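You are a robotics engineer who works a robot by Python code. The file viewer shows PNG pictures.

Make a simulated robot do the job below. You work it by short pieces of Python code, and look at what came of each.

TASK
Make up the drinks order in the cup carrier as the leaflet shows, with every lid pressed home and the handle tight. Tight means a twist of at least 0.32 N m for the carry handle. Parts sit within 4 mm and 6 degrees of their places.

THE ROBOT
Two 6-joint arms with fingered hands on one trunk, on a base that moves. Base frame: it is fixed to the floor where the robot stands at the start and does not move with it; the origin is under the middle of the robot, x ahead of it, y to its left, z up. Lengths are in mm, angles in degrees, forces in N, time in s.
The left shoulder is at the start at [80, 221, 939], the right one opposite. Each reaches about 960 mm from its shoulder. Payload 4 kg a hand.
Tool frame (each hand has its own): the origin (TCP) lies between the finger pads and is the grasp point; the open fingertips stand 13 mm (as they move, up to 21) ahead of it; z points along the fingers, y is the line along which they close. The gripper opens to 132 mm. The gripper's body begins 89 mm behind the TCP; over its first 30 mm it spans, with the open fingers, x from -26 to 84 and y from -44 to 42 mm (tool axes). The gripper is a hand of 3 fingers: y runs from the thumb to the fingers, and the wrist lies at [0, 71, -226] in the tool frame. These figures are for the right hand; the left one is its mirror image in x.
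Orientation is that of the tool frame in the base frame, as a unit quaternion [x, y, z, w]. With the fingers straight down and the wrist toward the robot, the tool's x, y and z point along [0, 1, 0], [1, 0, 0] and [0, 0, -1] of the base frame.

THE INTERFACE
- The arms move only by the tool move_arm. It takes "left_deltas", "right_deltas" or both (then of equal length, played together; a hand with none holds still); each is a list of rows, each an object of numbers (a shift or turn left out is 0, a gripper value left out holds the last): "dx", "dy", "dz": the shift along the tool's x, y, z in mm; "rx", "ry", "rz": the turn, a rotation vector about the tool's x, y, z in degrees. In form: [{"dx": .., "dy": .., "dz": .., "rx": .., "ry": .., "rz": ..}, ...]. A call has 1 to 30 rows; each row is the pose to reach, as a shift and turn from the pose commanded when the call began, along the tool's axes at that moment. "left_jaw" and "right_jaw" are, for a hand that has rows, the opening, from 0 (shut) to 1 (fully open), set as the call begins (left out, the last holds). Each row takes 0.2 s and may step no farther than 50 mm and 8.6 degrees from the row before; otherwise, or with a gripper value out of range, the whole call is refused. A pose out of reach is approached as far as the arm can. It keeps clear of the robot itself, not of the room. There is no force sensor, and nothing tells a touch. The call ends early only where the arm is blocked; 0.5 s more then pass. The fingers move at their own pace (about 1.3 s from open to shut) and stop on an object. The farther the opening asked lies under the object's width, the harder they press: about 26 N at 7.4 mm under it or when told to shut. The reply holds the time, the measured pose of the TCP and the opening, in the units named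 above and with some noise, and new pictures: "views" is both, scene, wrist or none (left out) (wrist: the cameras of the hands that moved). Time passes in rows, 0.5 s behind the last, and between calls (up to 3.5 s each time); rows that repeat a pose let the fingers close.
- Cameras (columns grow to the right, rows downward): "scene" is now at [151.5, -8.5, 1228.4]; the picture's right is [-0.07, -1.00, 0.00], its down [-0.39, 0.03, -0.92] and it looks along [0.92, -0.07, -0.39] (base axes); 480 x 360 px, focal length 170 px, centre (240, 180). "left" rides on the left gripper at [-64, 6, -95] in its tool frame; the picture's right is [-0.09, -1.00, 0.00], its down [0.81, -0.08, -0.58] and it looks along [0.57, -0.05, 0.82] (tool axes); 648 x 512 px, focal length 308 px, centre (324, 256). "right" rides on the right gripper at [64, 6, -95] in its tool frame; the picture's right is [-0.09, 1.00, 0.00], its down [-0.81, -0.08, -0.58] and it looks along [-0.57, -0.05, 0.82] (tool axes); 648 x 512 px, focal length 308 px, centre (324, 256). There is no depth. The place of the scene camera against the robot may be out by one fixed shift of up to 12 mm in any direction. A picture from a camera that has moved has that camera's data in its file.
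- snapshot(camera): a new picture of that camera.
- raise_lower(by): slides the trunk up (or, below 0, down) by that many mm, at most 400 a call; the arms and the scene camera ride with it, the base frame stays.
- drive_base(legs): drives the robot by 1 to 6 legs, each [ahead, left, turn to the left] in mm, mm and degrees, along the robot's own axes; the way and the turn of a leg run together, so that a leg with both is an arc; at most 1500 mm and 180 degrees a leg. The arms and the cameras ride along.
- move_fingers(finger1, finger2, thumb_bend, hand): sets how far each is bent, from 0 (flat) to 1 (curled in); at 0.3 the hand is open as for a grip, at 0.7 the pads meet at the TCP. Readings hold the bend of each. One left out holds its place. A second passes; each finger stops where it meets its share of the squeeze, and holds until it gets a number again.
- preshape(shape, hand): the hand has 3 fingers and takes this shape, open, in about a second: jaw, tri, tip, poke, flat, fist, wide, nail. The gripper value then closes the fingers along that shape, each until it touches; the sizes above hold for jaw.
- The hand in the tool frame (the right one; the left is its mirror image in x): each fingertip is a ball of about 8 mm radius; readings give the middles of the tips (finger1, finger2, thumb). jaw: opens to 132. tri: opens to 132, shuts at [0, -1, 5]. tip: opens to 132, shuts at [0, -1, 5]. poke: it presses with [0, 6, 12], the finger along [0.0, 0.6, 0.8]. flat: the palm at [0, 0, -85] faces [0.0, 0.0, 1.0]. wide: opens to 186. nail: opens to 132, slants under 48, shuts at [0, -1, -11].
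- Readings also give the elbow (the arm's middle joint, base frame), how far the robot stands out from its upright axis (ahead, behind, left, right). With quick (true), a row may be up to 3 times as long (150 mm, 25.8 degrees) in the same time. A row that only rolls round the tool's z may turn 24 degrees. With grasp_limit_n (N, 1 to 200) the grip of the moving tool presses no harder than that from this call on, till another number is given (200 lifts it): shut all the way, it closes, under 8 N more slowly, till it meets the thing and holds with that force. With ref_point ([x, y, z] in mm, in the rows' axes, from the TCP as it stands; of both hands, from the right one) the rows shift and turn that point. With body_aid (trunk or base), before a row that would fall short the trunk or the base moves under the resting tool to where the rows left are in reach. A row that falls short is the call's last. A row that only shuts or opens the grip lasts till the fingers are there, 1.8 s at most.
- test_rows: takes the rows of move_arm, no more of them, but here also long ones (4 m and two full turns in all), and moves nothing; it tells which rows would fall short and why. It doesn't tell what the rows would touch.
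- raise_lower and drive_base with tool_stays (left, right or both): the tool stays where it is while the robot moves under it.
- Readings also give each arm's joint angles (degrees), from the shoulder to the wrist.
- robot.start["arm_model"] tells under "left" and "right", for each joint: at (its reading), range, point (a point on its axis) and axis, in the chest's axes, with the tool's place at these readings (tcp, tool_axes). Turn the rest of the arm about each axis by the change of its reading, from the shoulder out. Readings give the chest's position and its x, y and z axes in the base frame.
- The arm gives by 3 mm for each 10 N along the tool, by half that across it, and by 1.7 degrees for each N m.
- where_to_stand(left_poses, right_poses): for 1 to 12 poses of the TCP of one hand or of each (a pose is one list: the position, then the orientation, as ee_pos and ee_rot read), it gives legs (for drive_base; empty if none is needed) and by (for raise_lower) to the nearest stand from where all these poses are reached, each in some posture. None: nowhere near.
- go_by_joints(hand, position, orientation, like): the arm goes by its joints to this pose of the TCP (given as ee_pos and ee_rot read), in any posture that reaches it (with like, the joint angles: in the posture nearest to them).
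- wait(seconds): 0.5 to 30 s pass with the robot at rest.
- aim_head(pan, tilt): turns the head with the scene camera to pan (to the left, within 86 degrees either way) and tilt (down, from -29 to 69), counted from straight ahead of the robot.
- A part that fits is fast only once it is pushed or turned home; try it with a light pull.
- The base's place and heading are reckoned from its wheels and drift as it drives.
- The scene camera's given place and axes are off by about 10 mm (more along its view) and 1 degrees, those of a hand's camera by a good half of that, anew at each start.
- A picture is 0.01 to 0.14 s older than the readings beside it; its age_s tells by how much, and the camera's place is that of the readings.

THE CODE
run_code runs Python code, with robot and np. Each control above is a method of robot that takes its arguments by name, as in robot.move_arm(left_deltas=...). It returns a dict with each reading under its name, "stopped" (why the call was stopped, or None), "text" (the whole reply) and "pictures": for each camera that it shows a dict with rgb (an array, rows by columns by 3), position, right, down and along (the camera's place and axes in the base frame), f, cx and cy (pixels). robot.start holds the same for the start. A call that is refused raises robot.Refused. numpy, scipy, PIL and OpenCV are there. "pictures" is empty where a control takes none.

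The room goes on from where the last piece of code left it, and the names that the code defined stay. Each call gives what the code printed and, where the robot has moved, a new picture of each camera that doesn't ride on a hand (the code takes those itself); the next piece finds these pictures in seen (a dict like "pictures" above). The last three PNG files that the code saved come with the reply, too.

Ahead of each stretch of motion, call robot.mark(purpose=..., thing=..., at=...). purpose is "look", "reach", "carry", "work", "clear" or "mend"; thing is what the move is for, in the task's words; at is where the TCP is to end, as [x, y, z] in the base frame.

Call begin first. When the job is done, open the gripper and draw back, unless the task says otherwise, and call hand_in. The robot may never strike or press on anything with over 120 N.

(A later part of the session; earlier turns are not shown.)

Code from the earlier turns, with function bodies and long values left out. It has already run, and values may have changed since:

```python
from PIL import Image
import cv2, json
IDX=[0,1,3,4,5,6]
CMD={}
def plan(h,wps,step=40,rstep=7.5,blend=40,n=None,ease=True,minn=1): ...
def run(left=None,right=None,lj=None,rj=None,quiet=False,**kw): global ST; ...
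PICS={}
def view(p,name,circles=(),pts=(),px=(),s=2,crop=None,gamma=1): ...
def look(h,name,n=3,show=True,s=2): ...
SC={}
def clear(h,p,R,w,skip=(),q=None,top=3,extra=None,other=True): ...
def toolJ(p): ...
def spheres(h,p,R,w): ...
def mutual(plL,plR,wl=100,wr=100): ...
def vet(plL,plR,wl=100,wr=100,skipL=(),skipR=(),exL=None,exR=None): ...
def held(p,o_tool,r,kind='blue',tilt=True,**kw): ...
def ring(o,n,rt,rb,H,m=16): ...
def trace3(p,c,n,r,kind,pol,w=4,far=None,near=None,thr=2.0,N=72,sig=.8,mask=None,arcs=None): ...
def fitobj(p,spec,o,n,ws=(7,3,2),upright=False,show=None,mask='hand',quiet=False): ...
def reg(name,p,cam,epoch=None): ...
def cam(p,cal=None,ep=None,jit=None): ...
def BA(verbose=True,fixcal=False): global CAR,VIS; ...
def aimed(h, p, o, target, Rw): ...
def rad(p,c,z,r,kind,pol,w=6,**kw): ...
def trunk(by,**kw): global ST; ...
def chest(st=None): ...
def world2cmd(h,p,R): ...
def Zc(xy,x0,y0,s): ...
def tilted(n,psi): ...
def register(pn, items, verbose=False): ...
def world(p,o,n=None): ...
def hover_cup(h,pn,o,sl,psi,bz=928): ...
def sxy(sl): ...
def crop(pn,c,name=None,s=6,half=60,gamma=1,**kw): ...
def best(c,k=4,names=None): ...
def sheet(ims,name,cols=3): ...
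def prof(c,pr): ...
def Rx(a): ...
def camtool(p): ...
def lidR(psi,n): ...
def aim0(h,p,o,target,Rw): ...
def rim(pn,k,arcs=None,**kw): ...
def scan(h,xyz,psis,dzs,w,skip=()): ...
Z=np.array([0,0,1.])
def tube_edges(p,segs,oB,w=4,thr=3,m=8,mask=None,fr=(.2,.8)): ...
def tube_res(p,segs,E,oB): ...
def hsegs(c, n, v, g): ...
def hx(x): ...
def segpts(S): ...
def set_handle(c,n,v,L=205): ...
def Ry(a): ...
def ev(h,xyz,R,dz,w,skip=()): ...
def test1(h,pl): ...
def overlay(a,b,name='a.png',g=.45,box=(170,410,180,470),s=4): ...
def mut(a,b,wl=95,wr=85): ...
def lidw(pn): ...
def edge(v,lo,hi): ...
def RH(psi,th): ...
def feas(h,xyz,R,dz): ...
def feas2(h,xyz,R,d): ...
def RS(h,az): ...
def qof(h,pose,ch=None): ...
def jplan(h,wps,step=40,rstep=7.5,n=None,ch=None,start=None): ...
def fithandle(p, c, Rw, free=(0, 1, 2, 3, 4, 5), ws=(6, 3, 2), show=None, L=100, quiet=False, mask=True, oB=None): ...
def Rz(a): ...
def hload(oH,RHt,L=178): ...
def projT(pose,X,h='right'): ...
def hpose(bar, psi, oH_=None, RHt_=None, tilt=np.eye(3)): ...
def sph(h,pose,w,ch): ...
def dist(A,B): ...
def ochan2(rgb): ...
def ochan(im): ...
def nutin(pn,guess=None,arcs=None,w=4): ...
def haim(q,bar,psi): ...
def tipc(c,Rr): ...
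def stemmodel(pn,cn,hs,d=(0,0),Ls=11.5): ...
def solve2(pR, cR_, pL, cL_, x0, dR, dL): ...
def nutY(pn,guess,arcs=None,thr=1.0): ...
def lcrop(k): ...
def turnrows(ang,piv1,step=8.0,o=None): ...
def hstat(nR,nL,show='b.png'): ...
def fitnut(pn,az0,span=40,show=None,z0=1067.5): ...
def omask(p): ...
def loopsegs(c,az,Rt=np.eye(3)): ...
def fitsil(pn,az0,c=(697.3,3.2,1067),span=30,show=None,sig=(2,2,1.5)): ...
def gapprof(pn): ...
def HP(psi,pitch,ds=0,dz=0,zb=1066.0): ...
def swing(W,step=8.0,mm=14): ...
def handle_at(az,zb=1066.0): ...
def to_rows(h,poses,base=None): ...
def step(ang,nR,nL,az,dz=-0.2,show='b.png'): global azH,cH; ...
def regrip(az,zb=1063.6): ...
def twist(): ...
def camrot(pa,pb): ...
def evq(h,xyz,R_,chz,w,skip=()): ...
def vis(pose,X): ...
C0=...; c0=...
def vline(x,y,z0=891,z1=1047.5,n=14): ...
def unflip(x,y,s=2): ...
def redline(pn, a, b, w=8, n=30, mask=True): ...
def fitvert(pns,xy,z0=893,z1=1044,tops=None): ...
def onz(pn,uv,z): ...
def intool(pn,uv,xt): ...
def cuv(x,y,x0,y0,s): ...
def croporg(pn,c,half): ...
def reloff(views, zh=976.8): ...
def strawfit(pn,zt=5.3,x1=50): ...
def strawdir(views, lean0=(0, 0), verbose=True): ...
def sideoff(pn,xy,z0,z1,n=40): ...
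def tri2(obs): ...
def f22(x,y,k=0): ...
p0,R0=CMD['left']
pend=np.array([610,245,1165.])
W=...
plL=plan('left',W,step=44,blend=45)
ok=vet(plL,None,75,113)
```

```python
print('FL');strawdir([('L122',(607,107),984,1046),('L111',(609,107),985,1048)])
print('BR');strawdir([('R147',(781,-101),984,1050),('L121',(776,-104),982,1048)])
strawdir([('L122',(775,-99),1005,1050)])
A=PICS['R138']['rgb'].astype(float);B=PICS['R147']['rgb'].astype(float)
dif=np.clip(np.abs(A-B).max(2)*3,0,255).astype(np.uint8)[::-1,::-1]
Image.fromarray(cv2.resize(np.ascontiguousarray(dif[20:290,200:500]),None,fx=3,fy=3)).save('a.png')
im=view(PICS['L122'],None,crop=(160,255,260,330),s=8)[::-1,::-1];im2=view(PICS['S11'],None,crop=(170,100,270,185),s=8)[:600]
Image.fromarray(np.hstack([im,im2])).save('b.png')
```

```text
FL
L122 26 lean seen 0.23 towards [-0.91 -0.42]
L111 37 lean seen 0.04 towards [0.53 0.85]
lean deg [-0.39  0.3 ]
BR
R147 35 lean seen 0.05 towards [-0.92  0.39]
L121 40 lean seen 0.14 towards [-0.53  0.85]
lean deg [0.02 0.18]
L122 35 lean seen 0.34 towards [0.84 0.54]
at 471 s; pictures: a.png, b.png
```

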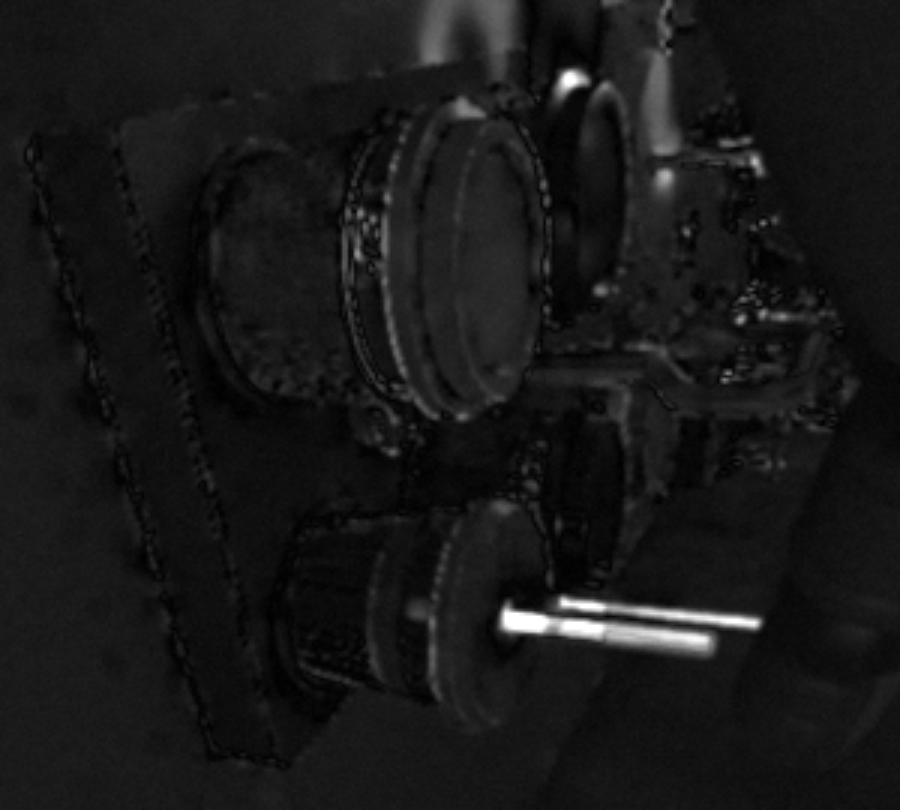

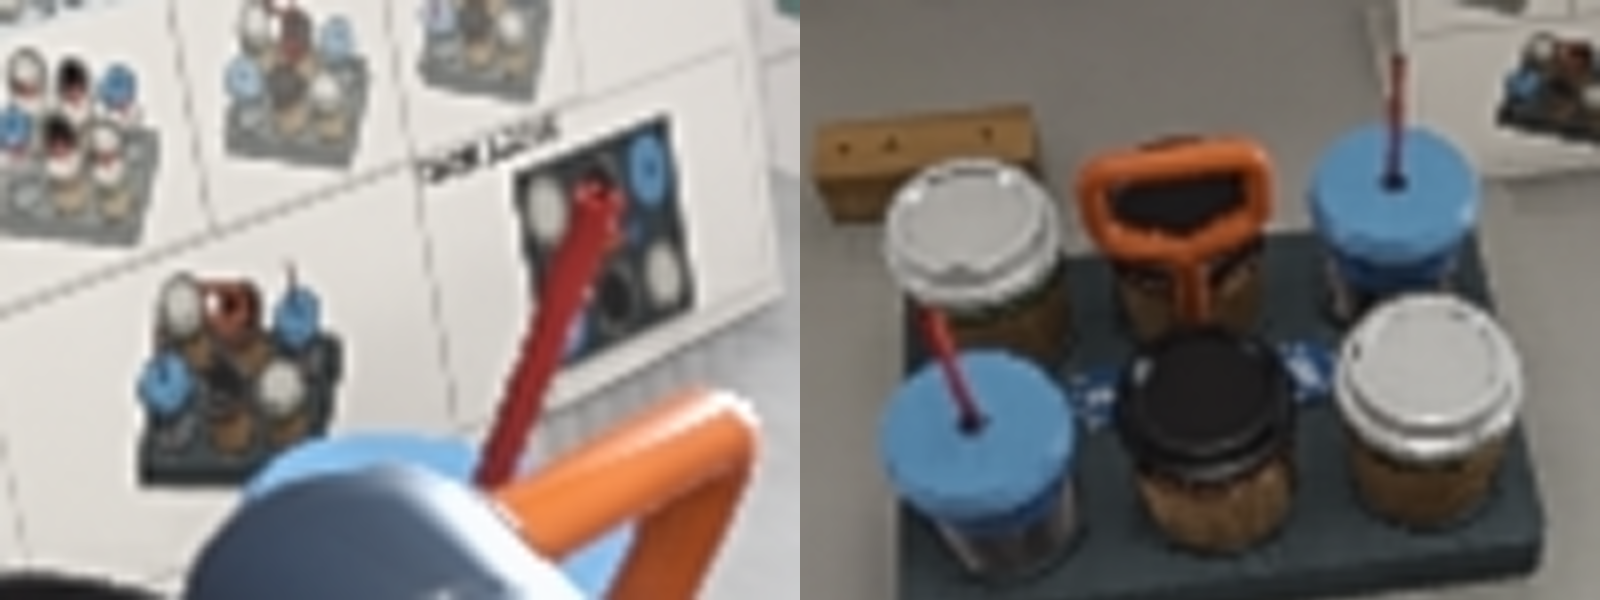

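Request:
hand_in()

```text
Handed in.
```

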